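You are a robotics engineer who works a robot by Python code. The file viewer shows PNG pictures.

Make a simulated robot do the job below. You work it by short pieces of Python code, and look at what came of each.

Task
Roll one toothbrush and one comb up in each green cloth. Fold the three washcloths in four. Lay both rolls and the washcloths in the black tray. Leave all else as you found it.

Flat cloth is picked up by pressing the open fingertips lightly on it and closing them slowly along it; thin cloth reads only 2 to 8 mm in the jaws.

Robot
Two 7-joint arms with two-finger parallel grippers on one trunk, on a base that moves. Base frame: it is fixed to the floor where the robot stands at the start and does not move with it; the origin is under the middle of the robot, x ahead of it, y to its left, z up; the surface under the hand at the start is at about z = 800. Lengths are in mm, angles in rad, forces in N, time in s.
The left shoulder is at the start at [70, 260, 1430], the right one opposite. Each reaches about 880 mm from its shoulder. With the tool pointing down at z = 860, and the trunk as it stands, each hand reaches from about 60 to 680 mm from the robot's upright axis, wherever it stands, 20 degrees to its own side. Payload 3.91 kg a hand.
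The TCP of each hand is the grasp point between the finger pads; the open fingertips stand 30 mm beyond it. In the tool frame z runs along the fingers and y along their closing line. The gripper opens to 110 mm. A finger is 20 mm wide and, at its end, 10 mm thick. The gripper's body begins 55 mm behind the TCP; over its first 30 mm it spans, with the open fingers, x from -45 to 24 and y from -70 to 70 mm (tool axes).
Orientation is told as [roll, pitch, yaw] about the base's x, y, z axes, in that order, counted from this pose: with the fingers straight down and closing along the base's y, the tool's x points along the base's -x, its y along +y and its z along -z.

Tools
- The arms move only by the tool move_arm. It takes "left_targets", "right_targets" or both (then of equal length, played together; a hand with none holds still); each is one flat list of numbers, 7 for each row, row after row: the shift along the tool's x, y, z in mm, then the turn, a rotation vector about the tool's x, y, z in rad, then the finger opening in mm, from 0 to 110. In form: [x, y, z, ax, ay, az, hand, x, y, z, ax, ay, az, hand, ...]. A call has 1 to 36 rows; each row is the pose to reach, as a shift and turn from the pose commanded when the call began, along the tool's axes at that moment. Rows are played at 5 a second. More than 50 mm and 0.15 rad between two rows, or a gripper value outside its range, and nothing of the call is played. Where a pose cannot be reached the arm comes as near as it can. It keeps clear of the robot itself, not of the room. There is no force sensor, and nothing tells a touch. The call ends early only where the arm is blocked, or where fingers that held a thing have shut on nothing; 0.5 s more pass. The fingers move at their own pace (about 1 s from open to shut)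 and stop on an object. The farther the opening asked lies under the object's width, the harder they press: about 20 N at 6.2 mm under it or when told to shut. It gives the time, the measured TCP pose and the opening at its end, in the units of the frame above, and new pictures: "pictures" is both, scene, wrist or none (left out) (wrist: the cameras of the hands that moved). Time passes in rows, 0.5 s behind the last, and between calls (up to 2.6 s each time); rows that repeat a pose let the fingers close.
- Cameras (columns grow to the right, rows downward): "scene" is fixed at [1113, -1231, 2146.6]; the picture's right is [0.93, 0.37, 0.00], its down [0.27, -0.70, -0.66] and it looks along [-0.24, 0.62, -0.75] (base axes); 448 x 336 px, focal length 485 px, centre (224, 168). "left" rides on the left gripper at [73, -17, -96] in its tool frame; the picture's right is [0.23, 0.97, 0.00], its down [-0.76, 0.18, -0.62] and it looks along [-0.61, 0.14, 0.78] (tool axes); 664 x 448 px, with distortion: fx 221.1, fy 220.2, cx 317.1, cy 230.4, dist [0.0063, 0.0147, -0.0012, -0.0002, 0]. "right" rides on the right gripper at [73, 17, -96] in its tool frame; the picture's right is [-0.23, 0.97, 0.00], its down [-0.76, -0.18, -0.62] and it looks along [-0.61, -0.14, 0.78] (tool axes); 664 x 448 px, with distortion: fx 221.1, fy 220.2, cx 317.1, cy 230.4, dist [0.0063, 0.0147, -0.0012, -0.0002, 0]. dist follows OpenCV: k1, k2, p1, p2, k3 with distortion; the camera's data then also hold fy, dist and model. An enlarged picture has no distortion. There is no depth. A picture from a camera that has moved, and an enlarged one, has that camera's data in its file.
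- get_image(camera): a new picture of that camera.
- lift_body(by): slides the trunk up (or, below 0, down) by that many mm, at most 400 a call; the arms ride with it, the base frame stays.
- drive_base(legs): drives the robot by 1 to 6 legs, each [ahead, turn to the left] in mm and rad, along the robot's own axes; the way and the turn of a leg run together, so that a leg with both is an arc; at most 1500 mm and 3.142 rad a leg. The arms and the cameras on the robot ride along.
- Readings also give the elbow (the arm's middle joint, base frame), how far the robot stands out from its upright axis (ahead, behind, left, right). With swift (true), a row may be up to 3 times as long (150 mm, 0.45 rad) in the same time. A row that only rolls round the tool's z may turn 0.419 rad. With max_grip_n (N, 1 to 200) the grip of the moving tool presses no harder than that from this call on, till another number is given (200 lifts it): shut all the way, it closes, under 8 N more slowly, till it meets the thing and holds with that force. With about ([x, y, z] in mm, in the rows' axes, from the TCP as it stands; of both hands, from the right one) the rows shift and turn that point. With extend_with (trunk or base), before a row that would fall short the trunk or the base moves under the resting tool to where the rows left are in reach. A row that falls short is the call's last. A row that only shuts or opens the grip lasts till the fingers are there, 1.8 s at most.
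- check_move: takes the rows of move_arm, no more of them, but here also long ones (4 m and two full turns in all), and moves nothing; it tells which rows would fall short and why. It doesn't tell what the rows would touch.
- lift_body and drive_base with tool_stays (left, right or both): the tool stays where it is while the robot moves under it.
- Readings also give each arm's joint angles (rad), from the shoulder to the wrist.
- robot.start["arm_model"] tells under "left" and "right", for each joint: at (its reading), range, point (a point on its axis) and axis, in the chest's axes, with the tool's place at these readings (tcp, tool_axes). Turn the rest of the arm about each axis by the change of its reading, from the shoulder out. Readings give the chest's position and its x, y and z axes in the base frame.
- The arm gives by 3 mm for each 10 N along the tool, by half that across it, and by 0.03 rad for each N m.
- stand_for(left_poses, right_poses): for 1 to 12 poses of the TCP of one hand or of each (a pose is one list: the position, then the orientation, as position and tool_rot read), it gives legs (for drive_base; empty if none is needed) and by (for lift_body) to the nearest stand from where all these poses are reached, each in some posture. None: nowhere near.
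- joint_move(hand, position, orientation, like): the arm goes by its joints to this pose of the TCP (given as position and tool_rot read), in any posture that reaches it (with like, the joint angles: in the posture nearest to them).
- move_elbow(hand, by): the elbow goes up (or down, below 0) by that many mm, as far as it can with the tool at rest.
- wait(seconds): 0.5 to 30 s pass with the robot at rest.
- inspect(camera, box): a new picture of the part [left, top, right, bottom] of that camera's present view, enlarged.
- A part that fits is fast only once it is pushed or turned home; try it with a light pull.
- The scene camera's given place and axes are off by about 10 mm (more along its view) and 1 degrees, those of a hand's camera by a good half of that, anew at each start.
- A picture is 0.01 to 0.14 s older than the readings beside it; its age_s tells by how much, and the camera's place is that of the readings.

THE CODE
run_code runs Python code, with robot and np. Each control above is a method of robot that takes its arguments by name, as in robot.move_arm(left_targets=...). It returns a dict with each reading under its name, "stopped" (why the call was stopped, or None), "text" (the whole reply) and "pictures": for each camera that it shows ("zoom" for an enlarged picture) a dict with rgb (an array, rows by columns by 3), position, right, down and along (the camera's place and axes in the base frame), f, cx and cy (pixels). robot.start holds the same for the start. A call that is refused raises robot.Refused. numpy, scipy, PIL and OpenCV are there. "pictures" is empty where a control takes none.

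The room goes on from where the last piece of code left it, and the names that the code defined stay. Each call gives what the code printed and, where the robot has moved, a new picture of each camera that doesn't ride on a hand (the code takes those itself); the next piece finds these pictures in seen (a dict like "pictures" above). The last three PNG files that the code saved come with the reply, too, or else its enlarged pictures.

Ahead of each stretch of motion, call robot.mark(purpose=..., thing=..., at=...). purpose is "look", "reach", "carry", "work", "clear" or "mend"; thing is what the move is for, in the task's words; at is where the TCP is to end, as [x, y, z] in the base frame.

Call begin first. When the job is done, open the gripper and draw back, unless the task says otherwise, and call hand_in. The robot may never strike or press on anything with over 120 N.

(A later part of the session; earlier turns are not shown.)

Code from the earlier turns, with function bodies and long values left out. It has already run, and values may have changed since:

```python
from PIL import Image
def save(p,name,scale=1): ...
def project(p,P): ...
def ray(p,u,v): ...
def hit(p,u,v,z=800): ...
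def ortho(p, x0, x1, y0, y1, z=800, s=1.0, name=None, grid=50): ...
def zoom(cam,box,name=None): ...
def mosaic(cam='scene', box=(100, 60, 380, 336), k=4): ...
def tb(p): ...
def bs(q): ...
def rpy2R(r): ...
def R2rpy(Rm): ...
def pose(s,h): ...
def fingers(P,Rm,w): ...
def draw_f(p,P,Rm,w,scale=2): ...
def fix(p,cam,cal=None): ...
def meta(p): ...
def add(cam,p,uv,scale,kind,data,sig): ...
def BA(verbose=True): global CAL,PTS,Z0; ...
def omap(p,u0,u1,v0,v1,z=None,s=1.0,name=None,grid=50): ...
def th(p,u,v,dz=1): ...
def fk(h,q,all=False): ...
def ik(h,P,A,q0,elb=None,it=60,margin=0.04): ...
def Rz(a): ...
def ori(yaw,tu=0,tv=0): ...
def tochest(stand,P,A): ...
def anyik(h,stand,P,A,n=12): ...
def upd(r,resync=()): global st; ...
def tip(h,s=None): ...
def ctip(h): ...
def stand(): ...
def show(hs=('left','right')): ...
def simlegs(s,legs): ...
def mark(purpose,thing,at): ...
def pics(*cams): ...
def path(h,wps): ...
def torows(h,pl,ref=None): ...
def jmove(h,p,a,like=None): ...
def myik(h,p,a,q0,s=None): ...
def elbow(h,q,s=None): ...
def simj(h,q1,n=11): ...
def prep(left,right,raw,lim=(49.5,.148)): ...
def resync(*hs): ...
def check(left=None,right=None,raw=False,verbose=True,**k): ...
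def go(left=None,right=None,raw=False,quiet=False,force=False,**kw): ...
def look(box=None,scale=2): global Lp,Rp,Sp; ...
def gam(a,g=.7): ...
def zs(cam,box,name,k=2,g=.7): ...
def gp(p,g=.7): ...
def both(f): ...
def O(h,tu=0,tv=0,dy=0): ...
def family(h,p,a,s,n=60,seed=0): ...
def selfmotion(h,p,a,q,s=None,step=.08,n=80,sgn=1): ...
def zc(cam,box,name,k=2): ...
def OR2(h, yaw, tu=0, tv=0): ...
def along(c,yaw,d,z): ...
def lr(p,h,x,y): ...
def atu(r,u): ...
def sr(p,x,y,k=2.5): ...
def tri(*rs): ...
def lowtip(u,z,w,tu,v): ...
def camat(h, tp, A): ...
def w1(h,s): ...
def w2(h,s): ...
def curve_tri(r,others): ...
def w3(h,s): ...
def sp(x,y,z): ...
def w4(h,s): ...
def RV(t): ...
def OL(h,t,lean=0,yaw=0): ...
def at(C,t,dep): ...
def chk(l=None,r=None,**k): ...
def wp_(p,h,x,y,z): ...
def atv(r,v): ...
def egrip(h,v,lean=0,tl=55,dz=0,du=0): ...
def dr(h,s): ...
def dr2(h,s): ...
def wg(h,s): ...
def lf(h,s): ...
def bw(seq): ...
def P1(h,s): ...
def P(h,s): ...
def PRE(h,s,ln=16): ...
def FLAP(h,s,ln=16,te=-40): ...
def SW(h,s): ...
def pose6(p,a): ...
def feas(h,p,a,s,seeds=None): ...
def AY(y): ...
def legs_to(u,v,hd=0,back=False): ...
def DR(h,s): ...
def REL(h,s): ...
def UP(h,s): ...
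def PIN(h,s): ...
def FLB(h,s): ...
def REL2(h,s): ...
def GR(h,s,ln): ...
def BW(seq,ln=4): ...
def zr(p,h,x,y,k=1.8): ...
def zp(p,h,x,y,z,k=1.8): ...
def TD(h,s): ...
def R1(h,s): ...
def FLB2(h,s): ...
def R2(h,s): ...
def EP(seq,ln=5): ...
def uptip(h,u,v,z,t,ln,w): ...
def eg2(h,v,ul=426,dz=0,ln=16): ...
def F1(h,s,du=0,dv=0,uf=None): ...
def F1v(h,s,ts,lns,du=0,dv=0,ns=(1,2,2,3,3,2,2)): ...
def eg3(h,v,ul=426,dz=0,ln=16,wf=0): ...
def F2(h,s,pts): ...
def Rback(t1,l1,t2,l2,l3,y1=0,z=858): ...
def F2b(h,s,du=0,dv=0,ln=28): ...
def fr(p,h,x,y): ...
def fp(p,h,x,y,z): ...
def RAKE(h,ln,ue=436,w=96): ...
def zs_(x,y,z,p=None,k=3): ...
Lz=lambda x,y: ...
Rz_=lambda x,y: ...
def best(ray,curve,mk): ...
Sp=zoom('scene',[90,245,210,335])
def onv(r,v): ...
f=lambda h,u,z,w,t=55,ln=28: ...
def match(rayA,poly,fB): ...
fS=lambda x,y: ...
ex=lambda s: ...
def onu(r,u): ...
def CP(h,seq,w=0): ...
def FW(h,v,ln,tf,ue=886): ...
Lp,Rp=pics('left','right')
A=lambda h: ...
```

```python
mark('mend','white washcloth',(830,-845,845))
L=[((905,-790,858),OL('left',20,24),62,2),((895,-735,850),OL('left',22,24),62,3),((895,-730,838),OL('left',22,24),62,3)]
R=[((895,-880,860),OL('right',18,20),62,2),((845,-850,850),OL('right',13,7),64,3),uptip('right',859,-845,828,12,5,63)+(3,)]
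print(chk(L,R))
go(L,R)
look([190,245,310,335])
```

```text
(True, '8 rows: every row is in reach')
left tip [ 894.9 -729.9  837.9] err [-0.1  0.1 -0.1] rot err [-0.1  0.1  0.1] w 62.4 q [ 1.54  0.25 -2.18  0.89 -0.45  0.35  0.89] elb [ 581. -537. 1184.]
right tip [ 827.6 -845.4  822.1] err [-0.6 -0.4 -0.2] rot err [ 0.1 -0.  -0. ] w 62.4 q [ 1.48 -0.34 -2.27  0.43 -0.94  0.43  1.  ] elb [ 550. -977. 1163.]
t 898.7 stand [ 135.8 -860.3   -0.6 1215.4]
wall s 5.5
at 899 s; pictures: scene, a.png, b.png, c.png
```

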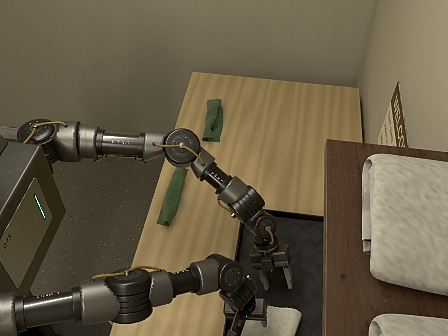

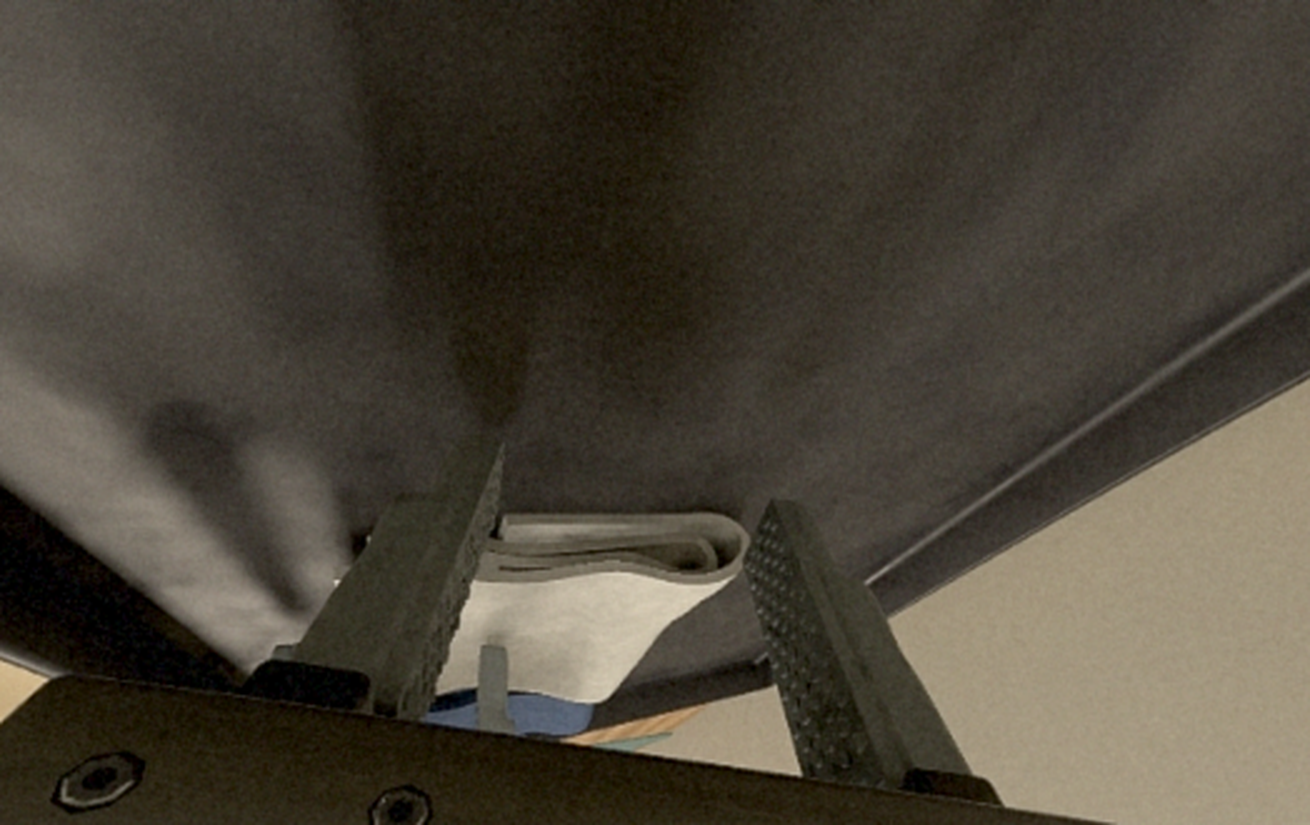

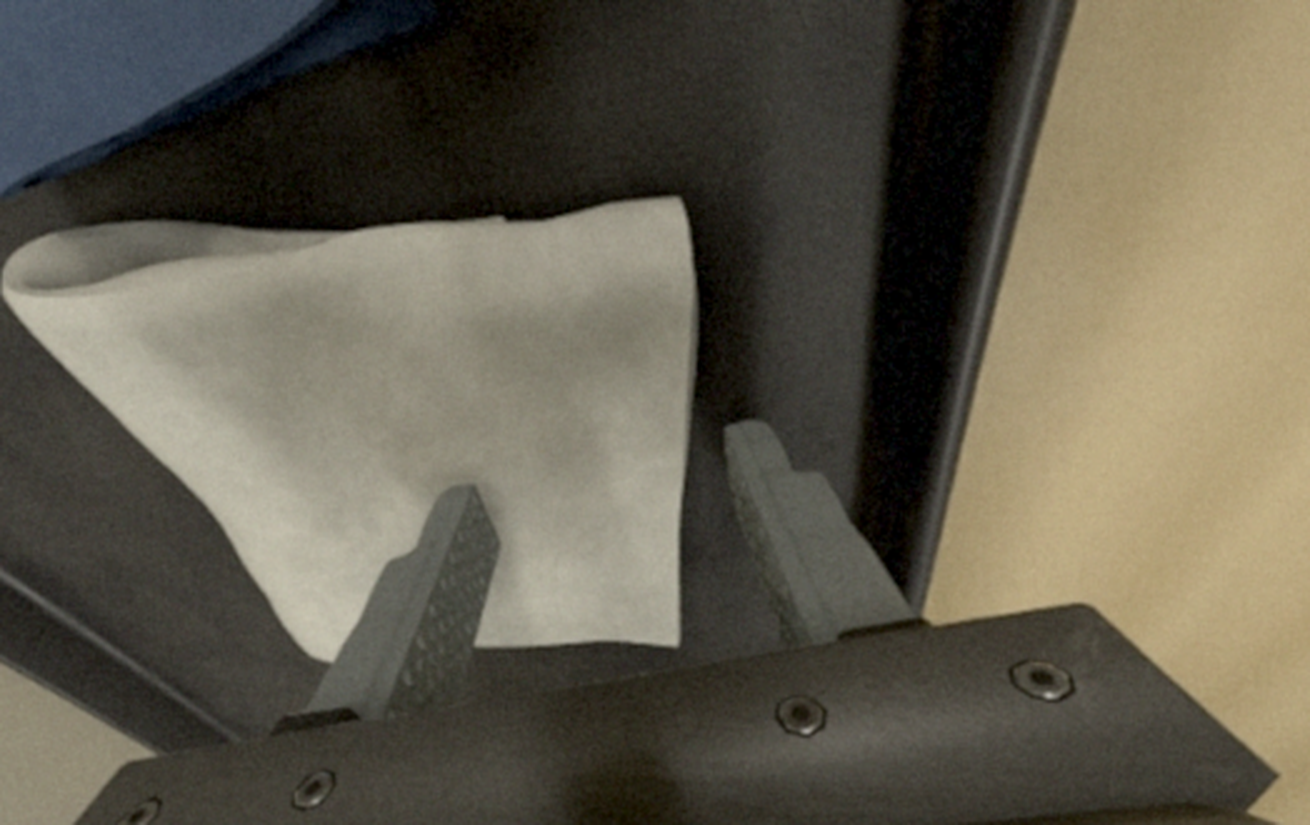

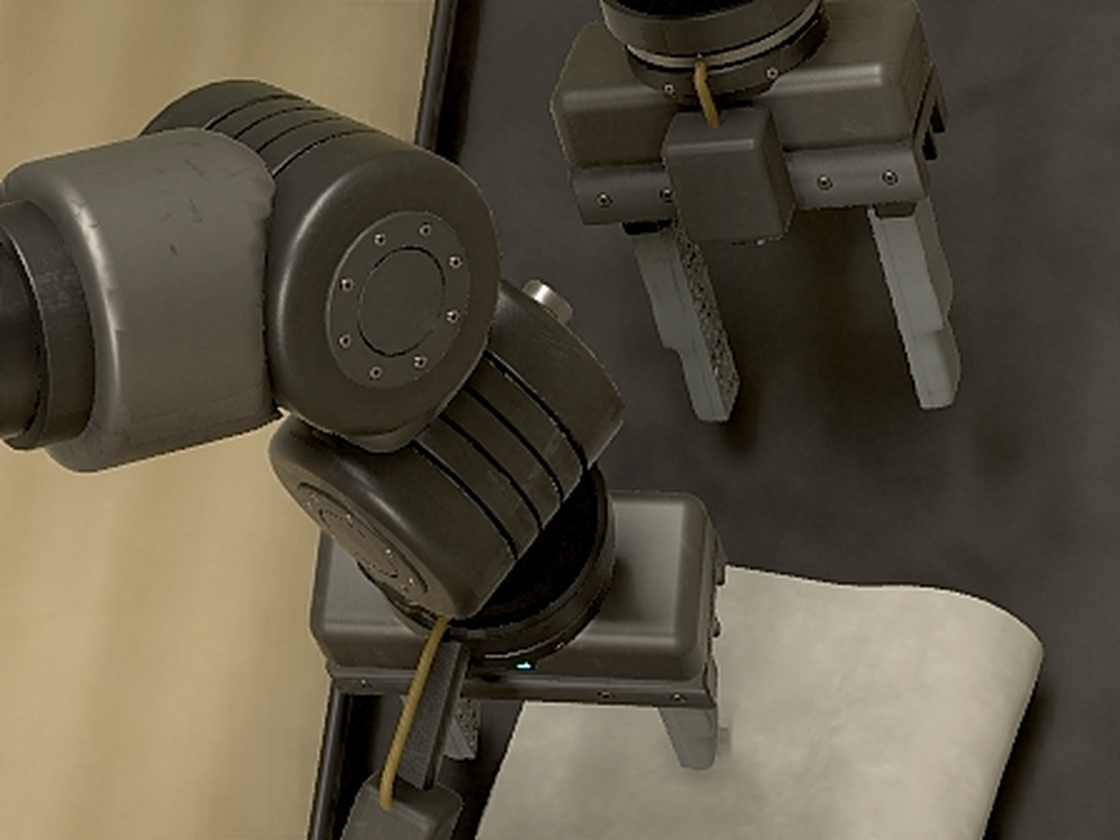

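```python
mark('mend','white washcloth',(853,-845,830))
R=[uptip('right',859,-845,818.3,12,5,62)+(2,),uptip('right',859,-845,818.3,12,5,36)+(5,),uptip('right',859,-845,818.8,12,5,20)+(4,),uptip('right',859,-845,819.3,12,5,12)+(2,)]
L=[((900,-730,838),OL('left',22,24),50,2),((912,-730,838),OL('left',22,24),20,5),((915,-730,838),OL('left',22,24),4,4),((915,-730,838),OL('left',22,24),0,2)]
go(L,R,max_grip_n=10)
def lk2(bl=[170,120,450,320],br=[130,40,450,280]):
    global Zl,Zr
    Zl=zs('left',bl,'a.png',1.8); Zr=zs('right',br,'b.png',1.8)
lk2()
```

```text
13 rows: right hand would fall short: row 8, 9, 10, 11, 12, 13 (row 8: joint 2, 3 at its end (1 is at the shoulder); short by 3.0 mm and 0.0 rad; another posture of the arm reaches the last pose; with extend_with the robot looks for a place from which the rows are in reach)
Traceback (most recent call last):
  File "code398", line 4, in <module>
    go(L,R,max_grip_n=10)
    ~~^^^^^^^^^^^^^^^^^^^
  File "code25", line 16, in go
    check(pls.get('left'),pls.get('right'),True); raise RuntimeError('not in reach, nothing moved')
                                                  ^^^^^^^^^^^^^^^^^^^^^^^^^^^^^^^^^^^^^^^^^^^^^^^^^
RuntimeError: not in reach, nothing moved
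at 899 s; pictures: scene
```

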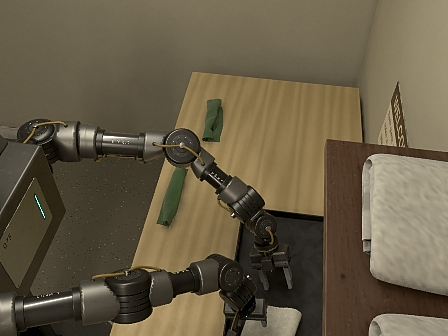

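```python
for cz in (1215,1180,1150,1120):
    s=(136,-860,-0.6,cz); print(cz)
    for p,t,ln in [((853,-845,818),12,5),((910,-845,950),25,5),((935,-845,900),30,5),((905,-845,822),15,5),((880,-995,818),12,5),((930,-995,950),25,5),((905,-995,822),15,5)]:
        print('  ',p,t,ln,feas('right',p,OL('right',t,ln),s))
for ln in (7,9,12):
    R=[uptip('right',859,-845,818.3,12,ln,62)+(2,),uptip('right',859,-845,818.3,12,ln,36)+(5,),uptip('right',859,-845,818.8,12,ln,20)+(4,),uptip('right',859,-845,819.3,12,ln,12)+(2,)]
    print(ln,chk(None,R))
```

```text
1215
   (853, -845, 818) 12 5 [ 1.12 -0.31 -0.29  0.36 -0.44 -1.25 -0.74]
   (910, -845, 950) 25 5 [ 1.2  -0.29 -0.3   0.61 -0.45 -1.35 -0.73]
   (935, -845, 900) 30 5 [ 1.25 -0.3  -0.47  0.33 -0.35 -1.02 -0.73]
   (905, -845, 822) 15 5 None
   (880, -995, 818) 12 5 [ 1.44 -0.15 -2.39  0.29 -0.86  0.63  0.81]
   (930, -995, 950) 25 5 [ 1.68  0.01 -2.05  0.62 -0.95  0.24  0.75]
   (905, -995, 822) 15 5 [ 1.15 -0.08 -0.21  0.35 -0.54 -1.17 -0.88]
1180
   (853, -845, 818) 12 5 [ 1.1  -0.3  -0.24  0.52 -0.5  -1.39 -0.7 ]
   (910, -845, 950) 25 5 [ 1.24 -0.3  -0.25  0.64 -0.46 -1.43 -0.74]
   (935, -845, 900) 30 5 [ 1.25 -0.28 -0.42  0.45 -0.4  -1.14 -0.71]
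   (905, -845, 822) 15 5 None
   (880, -995, 818) 12 5 [ 1.52 -0.11 -2.24  0.4  -0.97  0.52  0.74]
   (930, -995, 950) 25 5 [ 1.73  0.01 -2.05  0.63 -1.    0.27  0.74]
   (905, -995, 822) 15 5 [ 1.49 -0.17 -2.51  0.26 -0.78  0.72  0.9 ]
1150
   (853, -845, 818) 12 5 [ 1.11 -0.31 -0.18  0.6  -0.52 -1.49 -0.7 ]
   (910, -845, 950) 25 5 [ 1.28 -0.31 -0.21  0.65 -0.46 -1.48 -0.76]
   (935, -845, 900) 30 5 [ 1.26 -0.28 -0.37  0.52 -0.41 -1.23 -0.73]
   (905, -845, 822) 15 5 None
   (880, -995, 818) 12 5 [ 1.58 -0.08 -2.18  0.47 -1.03  0.48  0.73]
   (930, -995, 950) 25 5 [ 1.78 -0.01 -2.05  0.6  -1.04  0.32  0.73]
   (905, -995, 822) 15 5 [ 1.55 -0.16 -2.41  0.29 -0.89  0.68  0.81]
1120
   (853, -845, 818) 12 5 [ 1.12 -0.33 -0.13  0.66 -0.53 -1.58 -0.71]
   (910, -845, 950) 25 5 [ 1.32 -0.32 -0.17  0.64 -0.45 -1.53 -0.78]
   (935, -845, 900) 30 5 [ 1.29 -0.29 -0.32  0.55 -0.41 -1.29 -0.75]
   (905, -845, 822) 15 5 None
   (880, -995, 818) 12 5 [ 1.64 -0.06 -2.16  0.51 -1.07  0.48  0.73]
   (930, -995, 950) 25 5 [ 1.82 -0.03 -2.07  0.55 -1.07  0.37  0.71]
   (905, -995, 822) 15 5 [ 1.6  -0.15 -2.36  0.31 -0.96  0.67  0.76]
7 (False, '13 rows: right hand would fall short: row 11, 12, 13 (row 11: joint 2, 3 at its end (1 is at the shoulder); short by 4.0 mm and 0.0 rad; another posture of the arm reaches the last pose; with extend_with the robot looks for a place from which the rows are in reach)')
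9 (True, '13 rows: every row is in reach')
12 (True, '13 rows: every row is in reach')
at 899 s; pictures: scene
```

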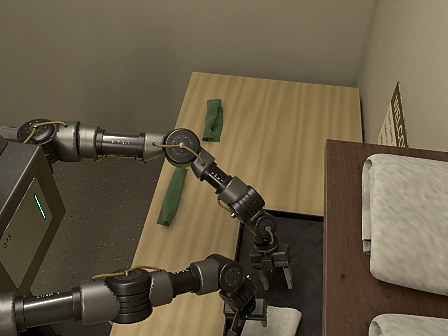

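```python
for ln,l2 in ((9,9),(9,12),(10,14),(10,17)):
    R=[uptip('right',859,-845,818.3,12,ln,62)+(2,),uptip('right',859,-845,818.3,12,ln,36)+(3,),uptip('right',859,-845,819.3,12,ln,12)+(2,),
       ((870,-845,880),OL('right',25,l2),0,3),((910,-845,950),OL('right',40,l2),0,3),((945,-845,920),OL('right',40,l2),0,3),((915,-845,870),OL('right',30,l2),0,3),((905,-845,828),OL('right',25,l2),0,3)]
    print(ln,l2,chk(None,R))
```

```text
9 9 (True, '22 rows: every row is in reach')
9 12 (True, '22 rows: every row is in reach')
10 14 (True, '22 rows: every row is in reach')
10 17 (True, '22 rows: every row is in reach')
at 899 s; pictures: scene
```

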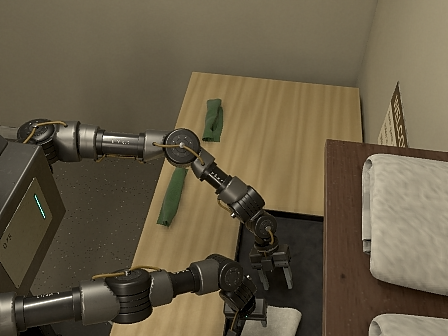

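```python
mark('mend','white washcloth',(853,-845,830))
ln=9
R=[uptip('right',859,-845,818,12,ln,62)+(2,),uptip('right',859,-845,818,12,ln,36)+(5,),uptip('right',859,-845,818.5,12,ln,20)+(4,),uptip('right',859,-845,819,12,ln,12)+(2,)]
L=[((900,-730,838),OL('left',22,24),50,2),((912,-730,838),OL('left',22,24),20,5),((915,-730,838),OL('left',22,24),4,4),((915,-730,838),OL('left',22,24),0,2)]
go(L,R,max_grip_n=10)
def lk2(bl=[170,120,450,320],br=[130,40,450,280]):
    global Zl,Zr
    Zl=zs('left',bl,'a.png',1.8); Zr=zs('right',br,'b.png',1.8)
lk2()
```

```text
left tip [ 914.7 -730.1  837.9] err [-0.3 -0.1 -0.1] rot err [-0.2  0.1 -0.1] w 0.0 q [ 1.5   0.18 -2.2   0.71 -0.44  0.46  0.87] elb [ 583. -563. 1171.]
right tip [ 850.1 -845.3  819.3] err [-3.  -0.3  0.1] rot err [ 0.3 -0.  -0.1] w 12.7 q [ 1.42 -0.38 -2.55  0.27 -0.71  0.71  1.16] elb [ 543. -970. 1139.]
t 901.8 stand [ 135.8 -860.4   -0.6 1215.3]
wall s 14.8
at 902 s; pictures: scene, a.png, b.png
```

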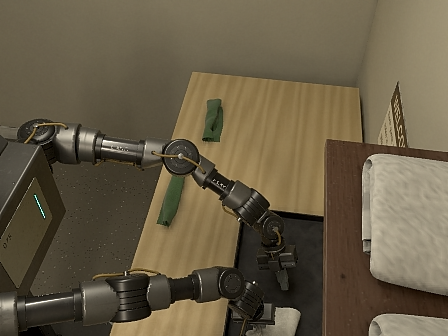

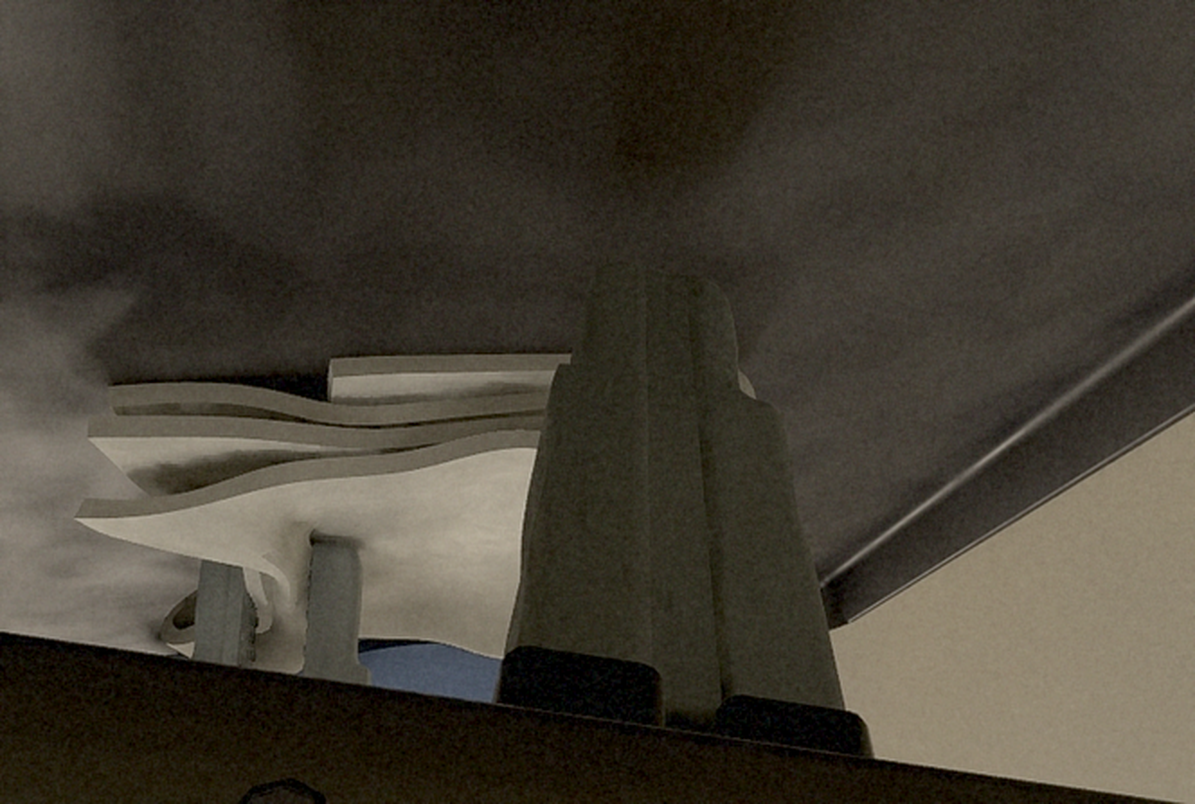

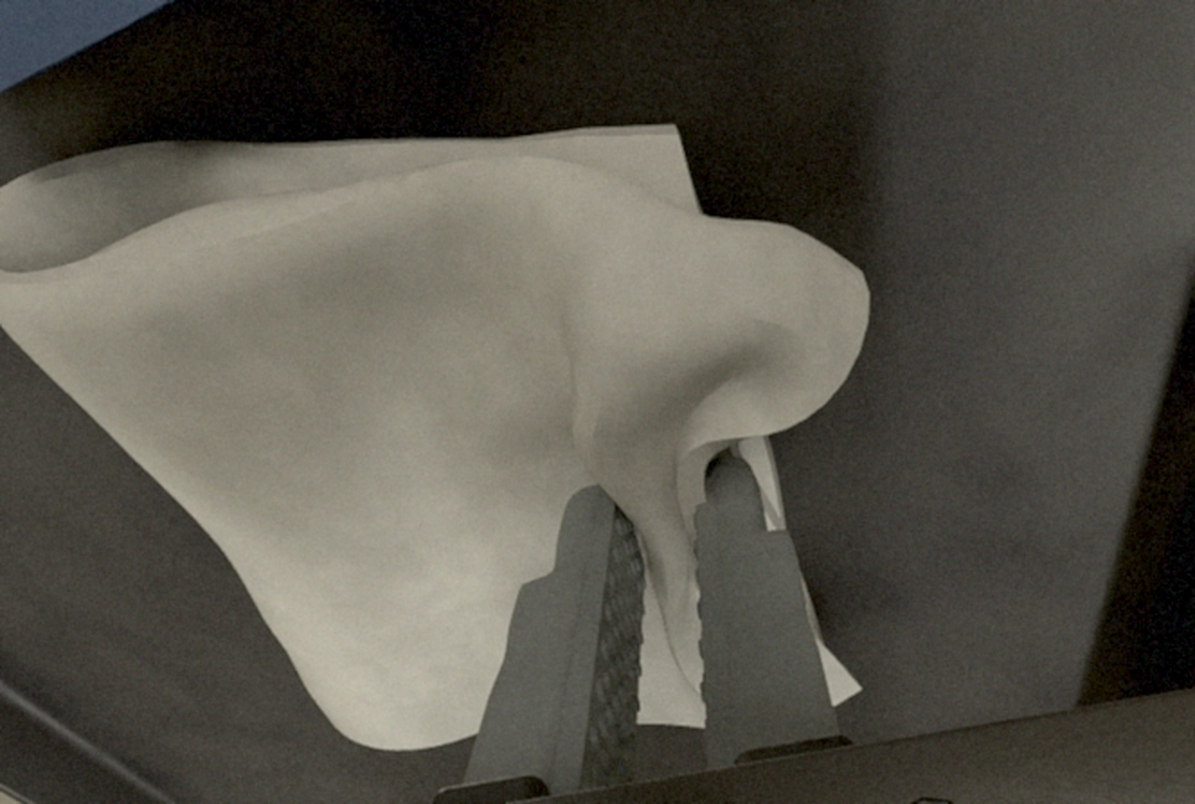

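```python
Zl=zs('left',[180,200,290,290],'a.png',2); Zr=zs('right',[270,120,380,240],'b.png',2)
Sp=zs('scene',[225,290,295,336],'c.png',2.5)
```

```text
at 902 s; pictures: a.png, b.png, c.png
```

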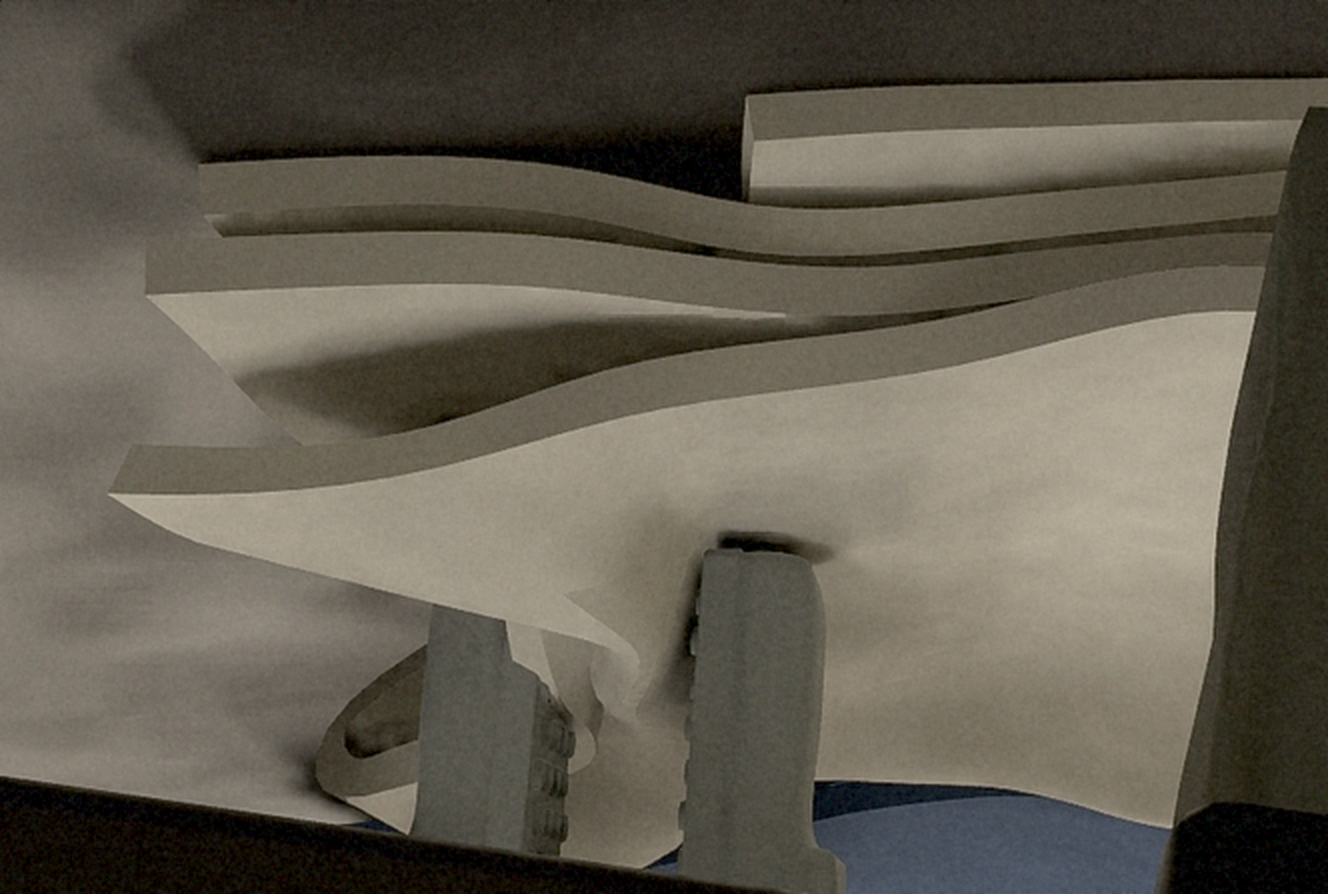

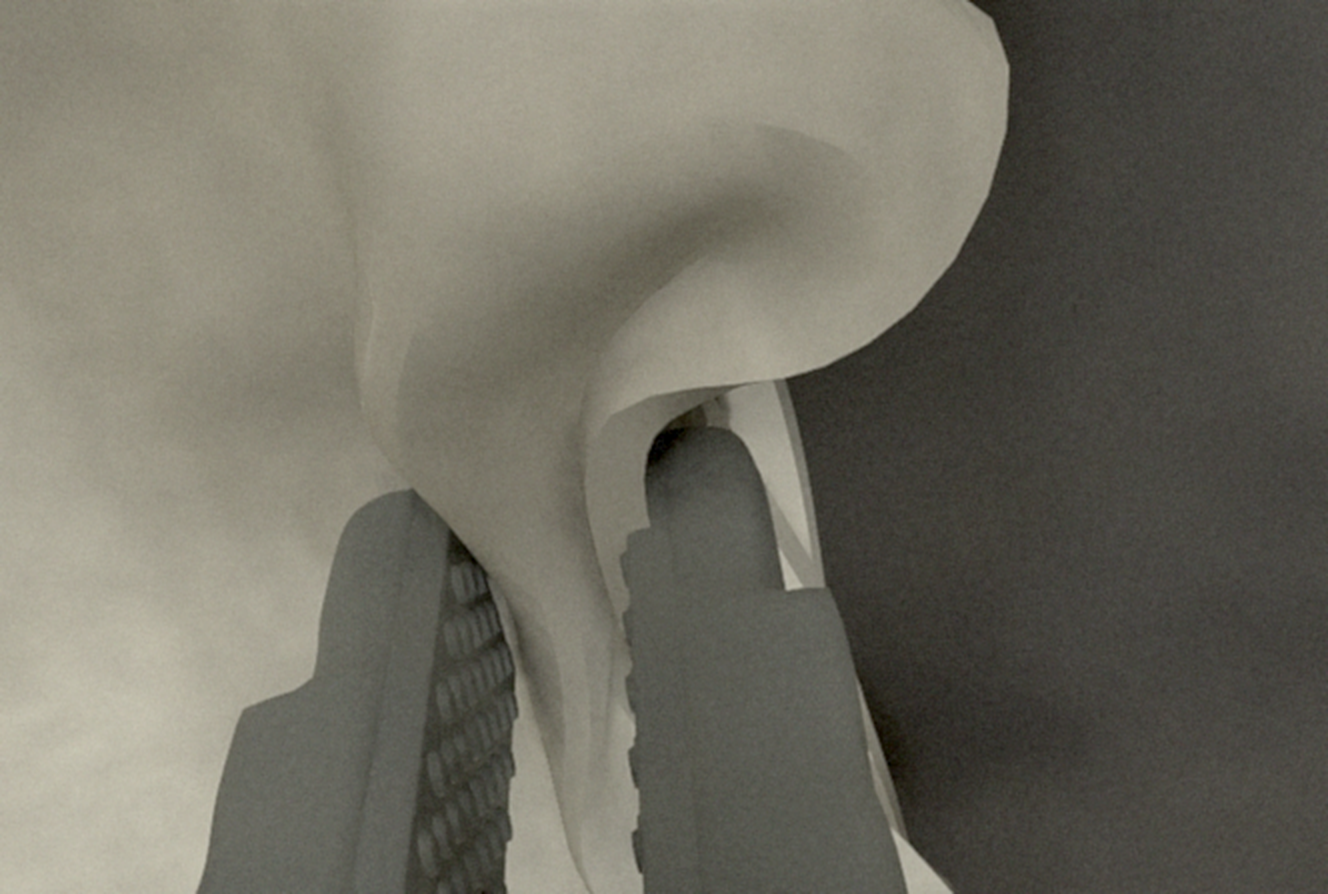

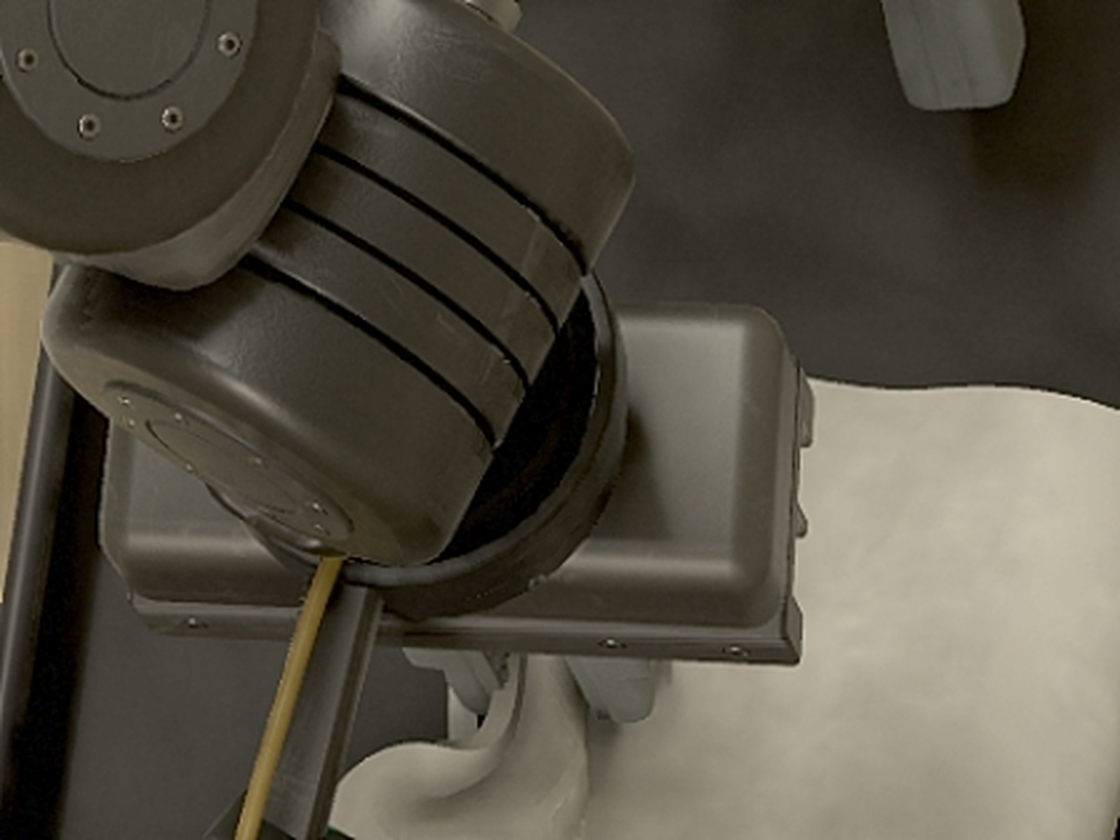

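```python
go(None,[((853,-845,819.5),OL('right',12,9),0,4)],max_grip_n=12)
go(None,[((860,-845,845),OL('right',20,10),0,3),((868,-845,865),OL('right',26,10),0,2)])
lk2([150,150,400,300],[130,40,450,280])
```

```text
right tip [ 850.5 -845.3  820. ] err [-2.5 -0.3  0.5] rot err [ 0.2 -0.1 -0.4] w 9.6 q [ 1.44 -0.36 -2.55  0.33 -0.68  0.69  1.2 ] elb [ 546. -975. 1147.]
t 904.4 stand [ 135.8 -860.5   -0.6 1215.9]
wall s 6.7
right tip [ 867.1 -845.9  865. ] err [-0.9 -0.9  0. ] rot err [ 0.1  0.1 -0. ] w 8.6 q [ 1.6  -0.14 -2.16  0.86 -0.75  0.07  1.12] elb [  575. -1047.  1209.]
t 905.8 stand [ 136.  -860.4   -0.6 1215.9]
wall s 6.1
at 906 s; pictures: scene, a.png, b.png
```

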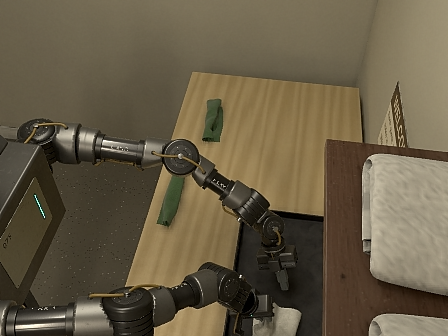

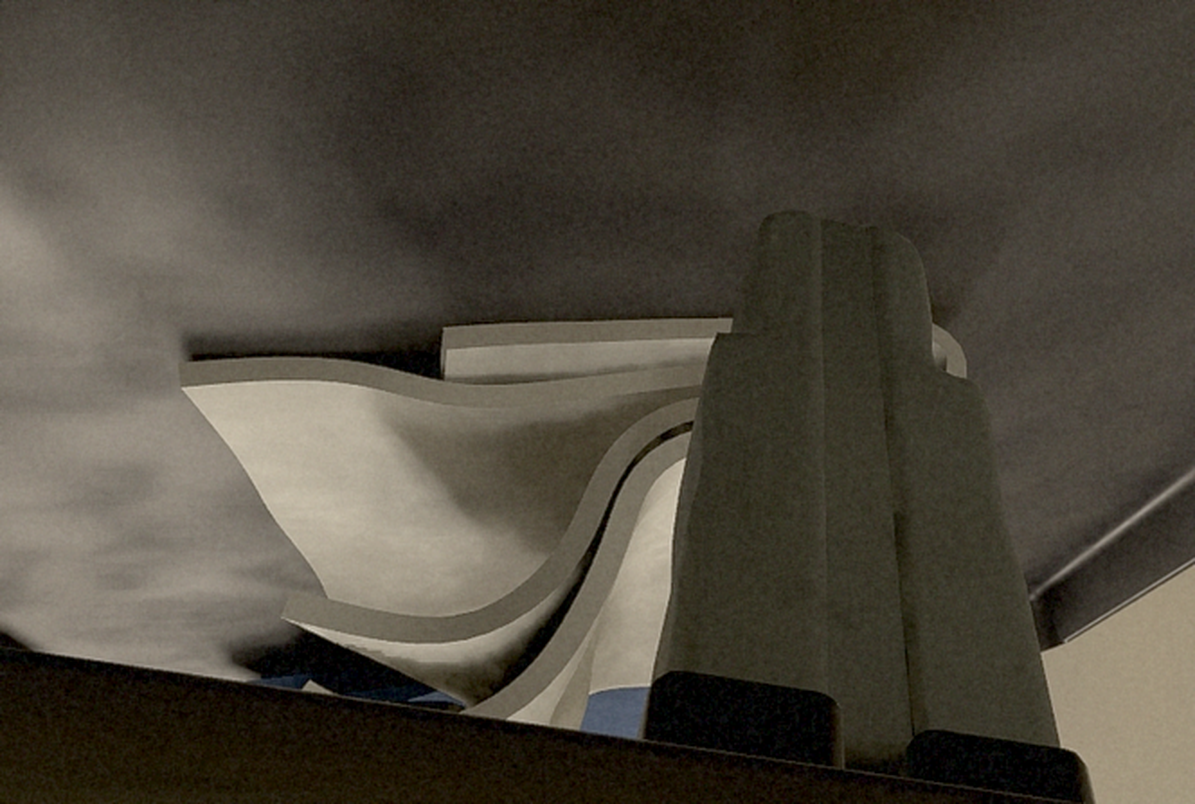

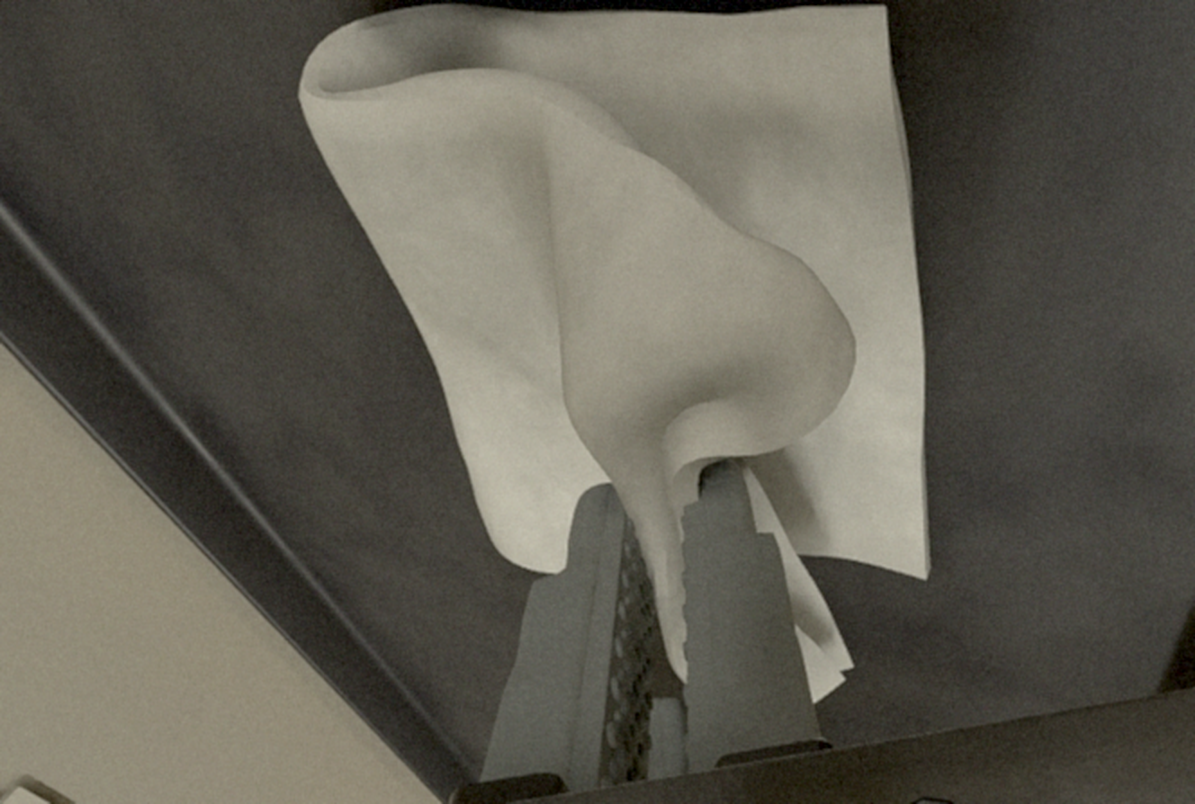

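```python
mark('mend','white washcloth',(930,-845,945))
go(None,[((895,-845,905),OL('right',30,10),0,3),((930,-845,945),OL('right',32,10),0,4)])
lk2([150,150,400,300],[130,20,450,260])
```

```text
right tip [ 929.7 -845.3  945.5] err [-0.3 -0.3  0.5] rot err [-0.   0.2 -0. ] w 8.6 q [ 1.65 -0.24 -2.2   0.53 -0.76  0.24  1.  ] elb [  566. -1009.  1225.]
t 907.6 stand [ 136.  -859.9   -0.6 1215.9]
wall s 5.9
at 908 s; pictures: scene, a.png, b.png
```

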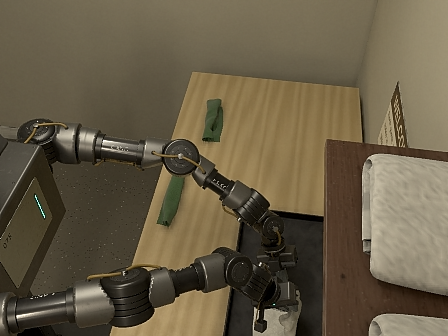

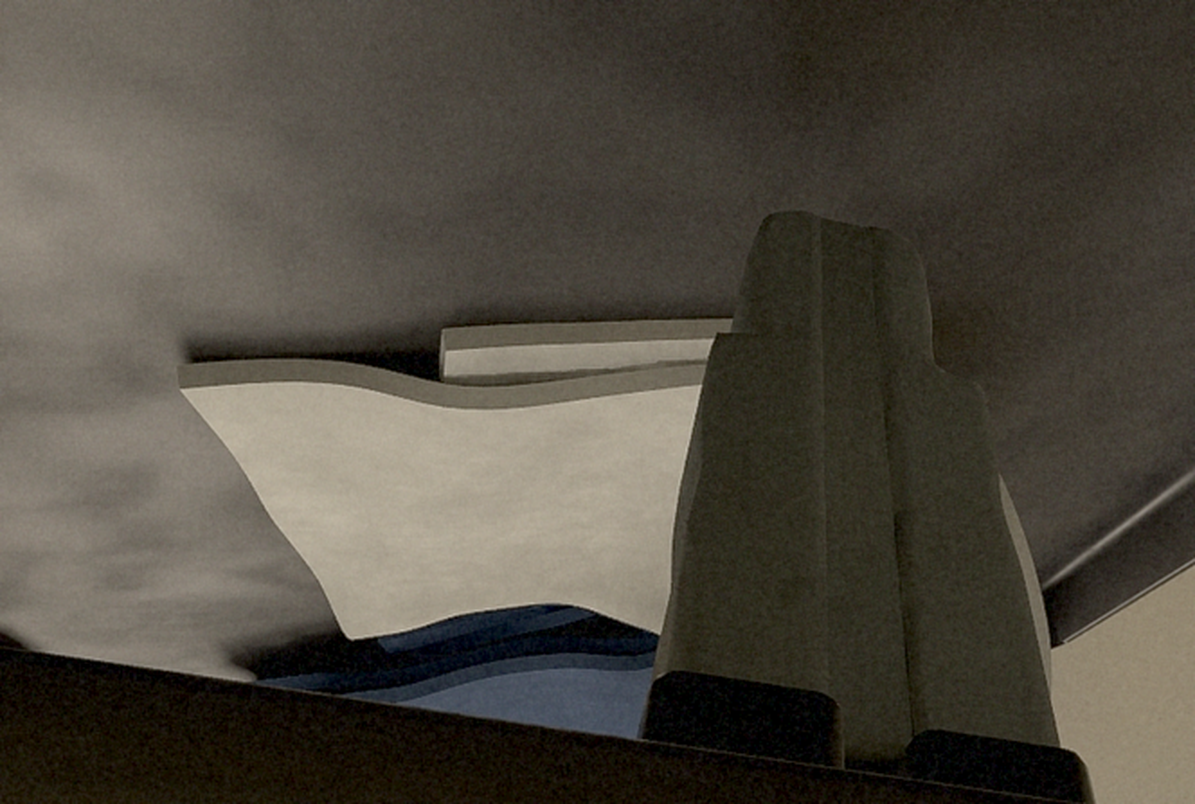

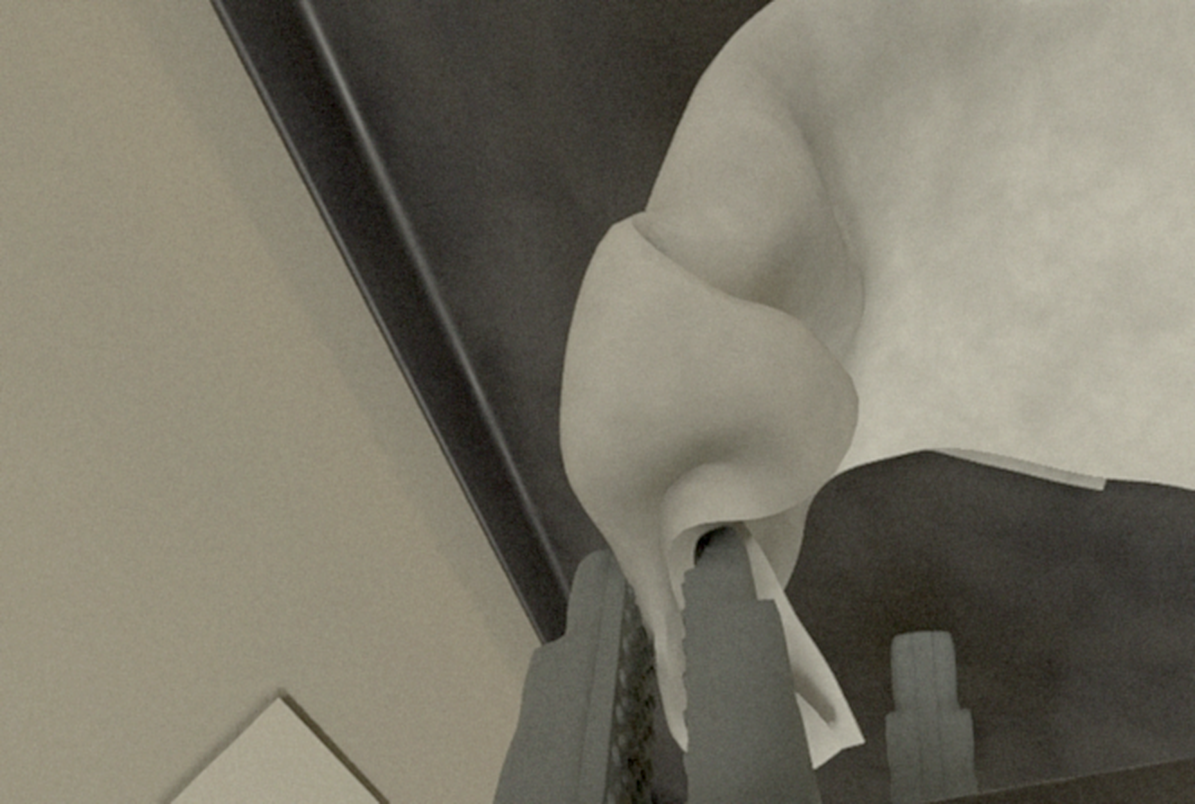

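```python
mark('mend','white washcloth',(940,-845,995))
go(None,[((940,-845,985),OL('right',32,10),0,4)])
lk2([150,150,400,300],[200,0,600,280])
Sp=zs('scene',[215,270,315,336],'c.png',2.5)
```

```text
right tip [ 938.6 -845.4  984.7] err [-1.4 -0.4 -0.3] rot err [ 0.   0.1 -0. ] w 8.6 q [ 1.68 -0.3  -2.25  0.4  -0.79  0.38  0.98] elb [ 559. -991. 1236.]
t 909.1 stand [ 136.  -860.4   -0.6 1215.9]
wall s 4.7
at 909 s; pictures: scene, a.png, b.png, c.png
```

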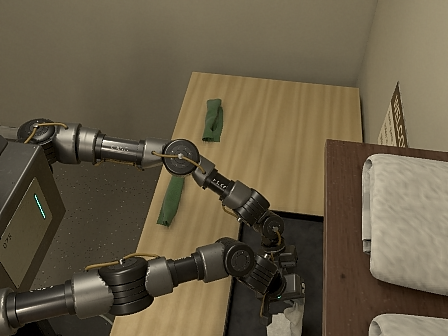

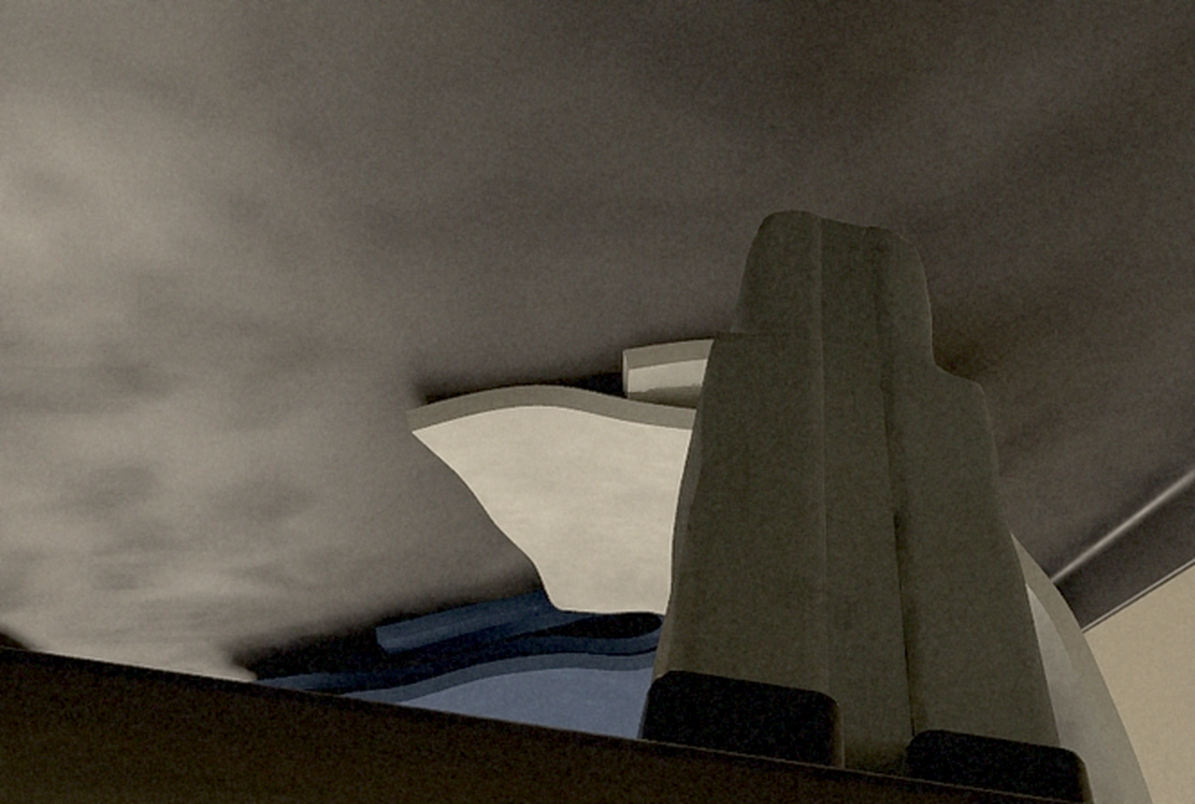

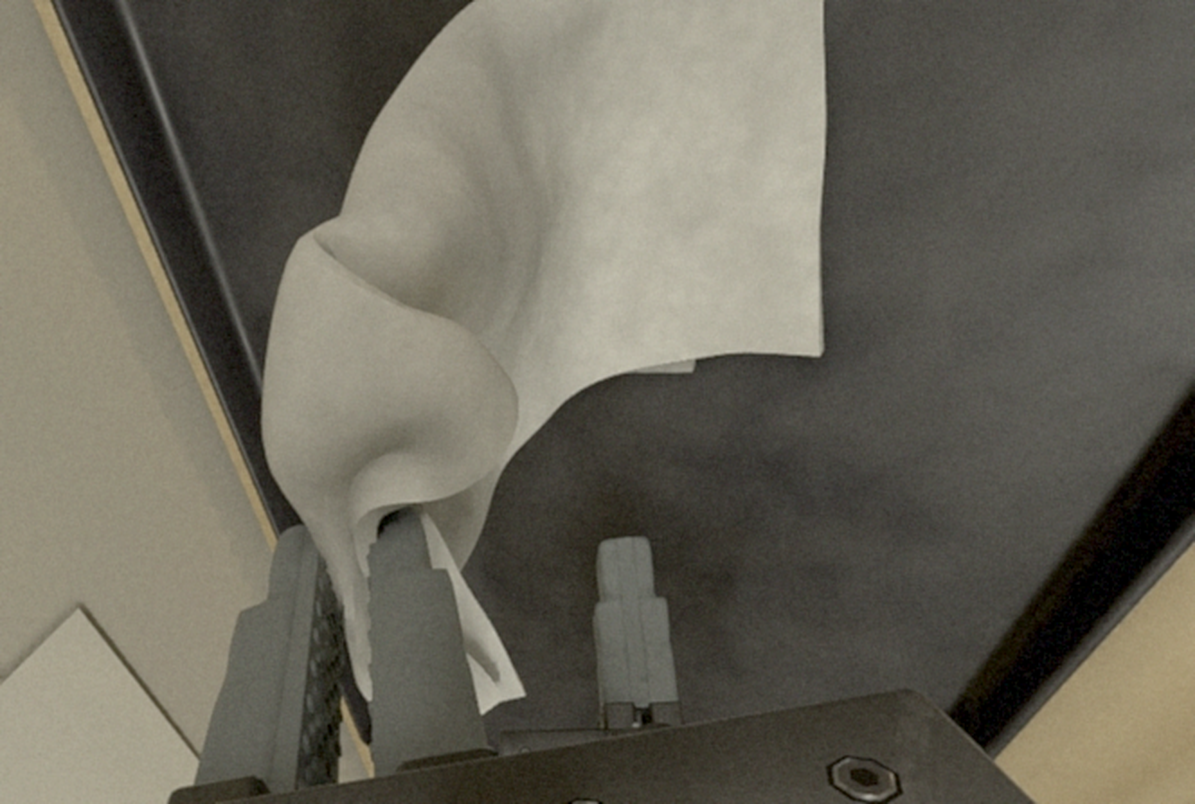

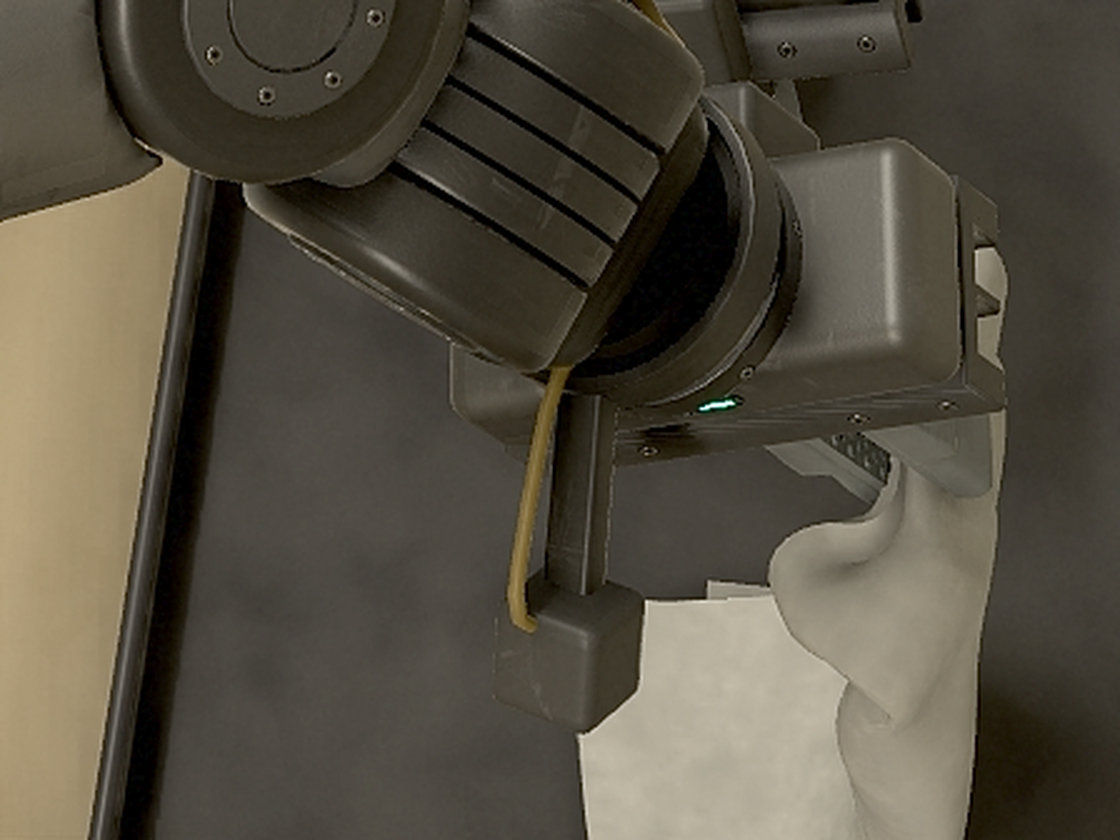

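```python
print('L3',tri(zr(Zl,'left',412,430),zr(Zr,'right',822,355)), 'L4',tri(zr(Zl,'left',626,368),zr(Zr,'right',694,372)))
print(zp(Zl,'left',412,430,808),zp(Zl,'left',626,368,807.5),zp(Zl,'left',555,610,815), zp(Zl,'left',555,610,820))
Lp,Rp=pics('left','right')
Image.fromarray(gam(Lp['rgb'],.7)).resize((1328,896),Image.LANCZOS).save('a.png')
Image.fromarray(gam(Rp['rgb'],.7)).resize((1328,896),Image.LANCZOS).save('b.png')
```

```text
L3 (array([ 860.2, -803.6,  809.9]), [0.1, 0.1]) L4 (array([ 899.9, -795.6,  807.8]), [0.3, 0.3])
[ 860.1 -807.3  808. ] [ 899.7 -796.1  807.5] [ 885.4 -916.5  815. ] [ 884.5 -899.7  820. ]
at 909 s; pictures: a.png, b.png
```

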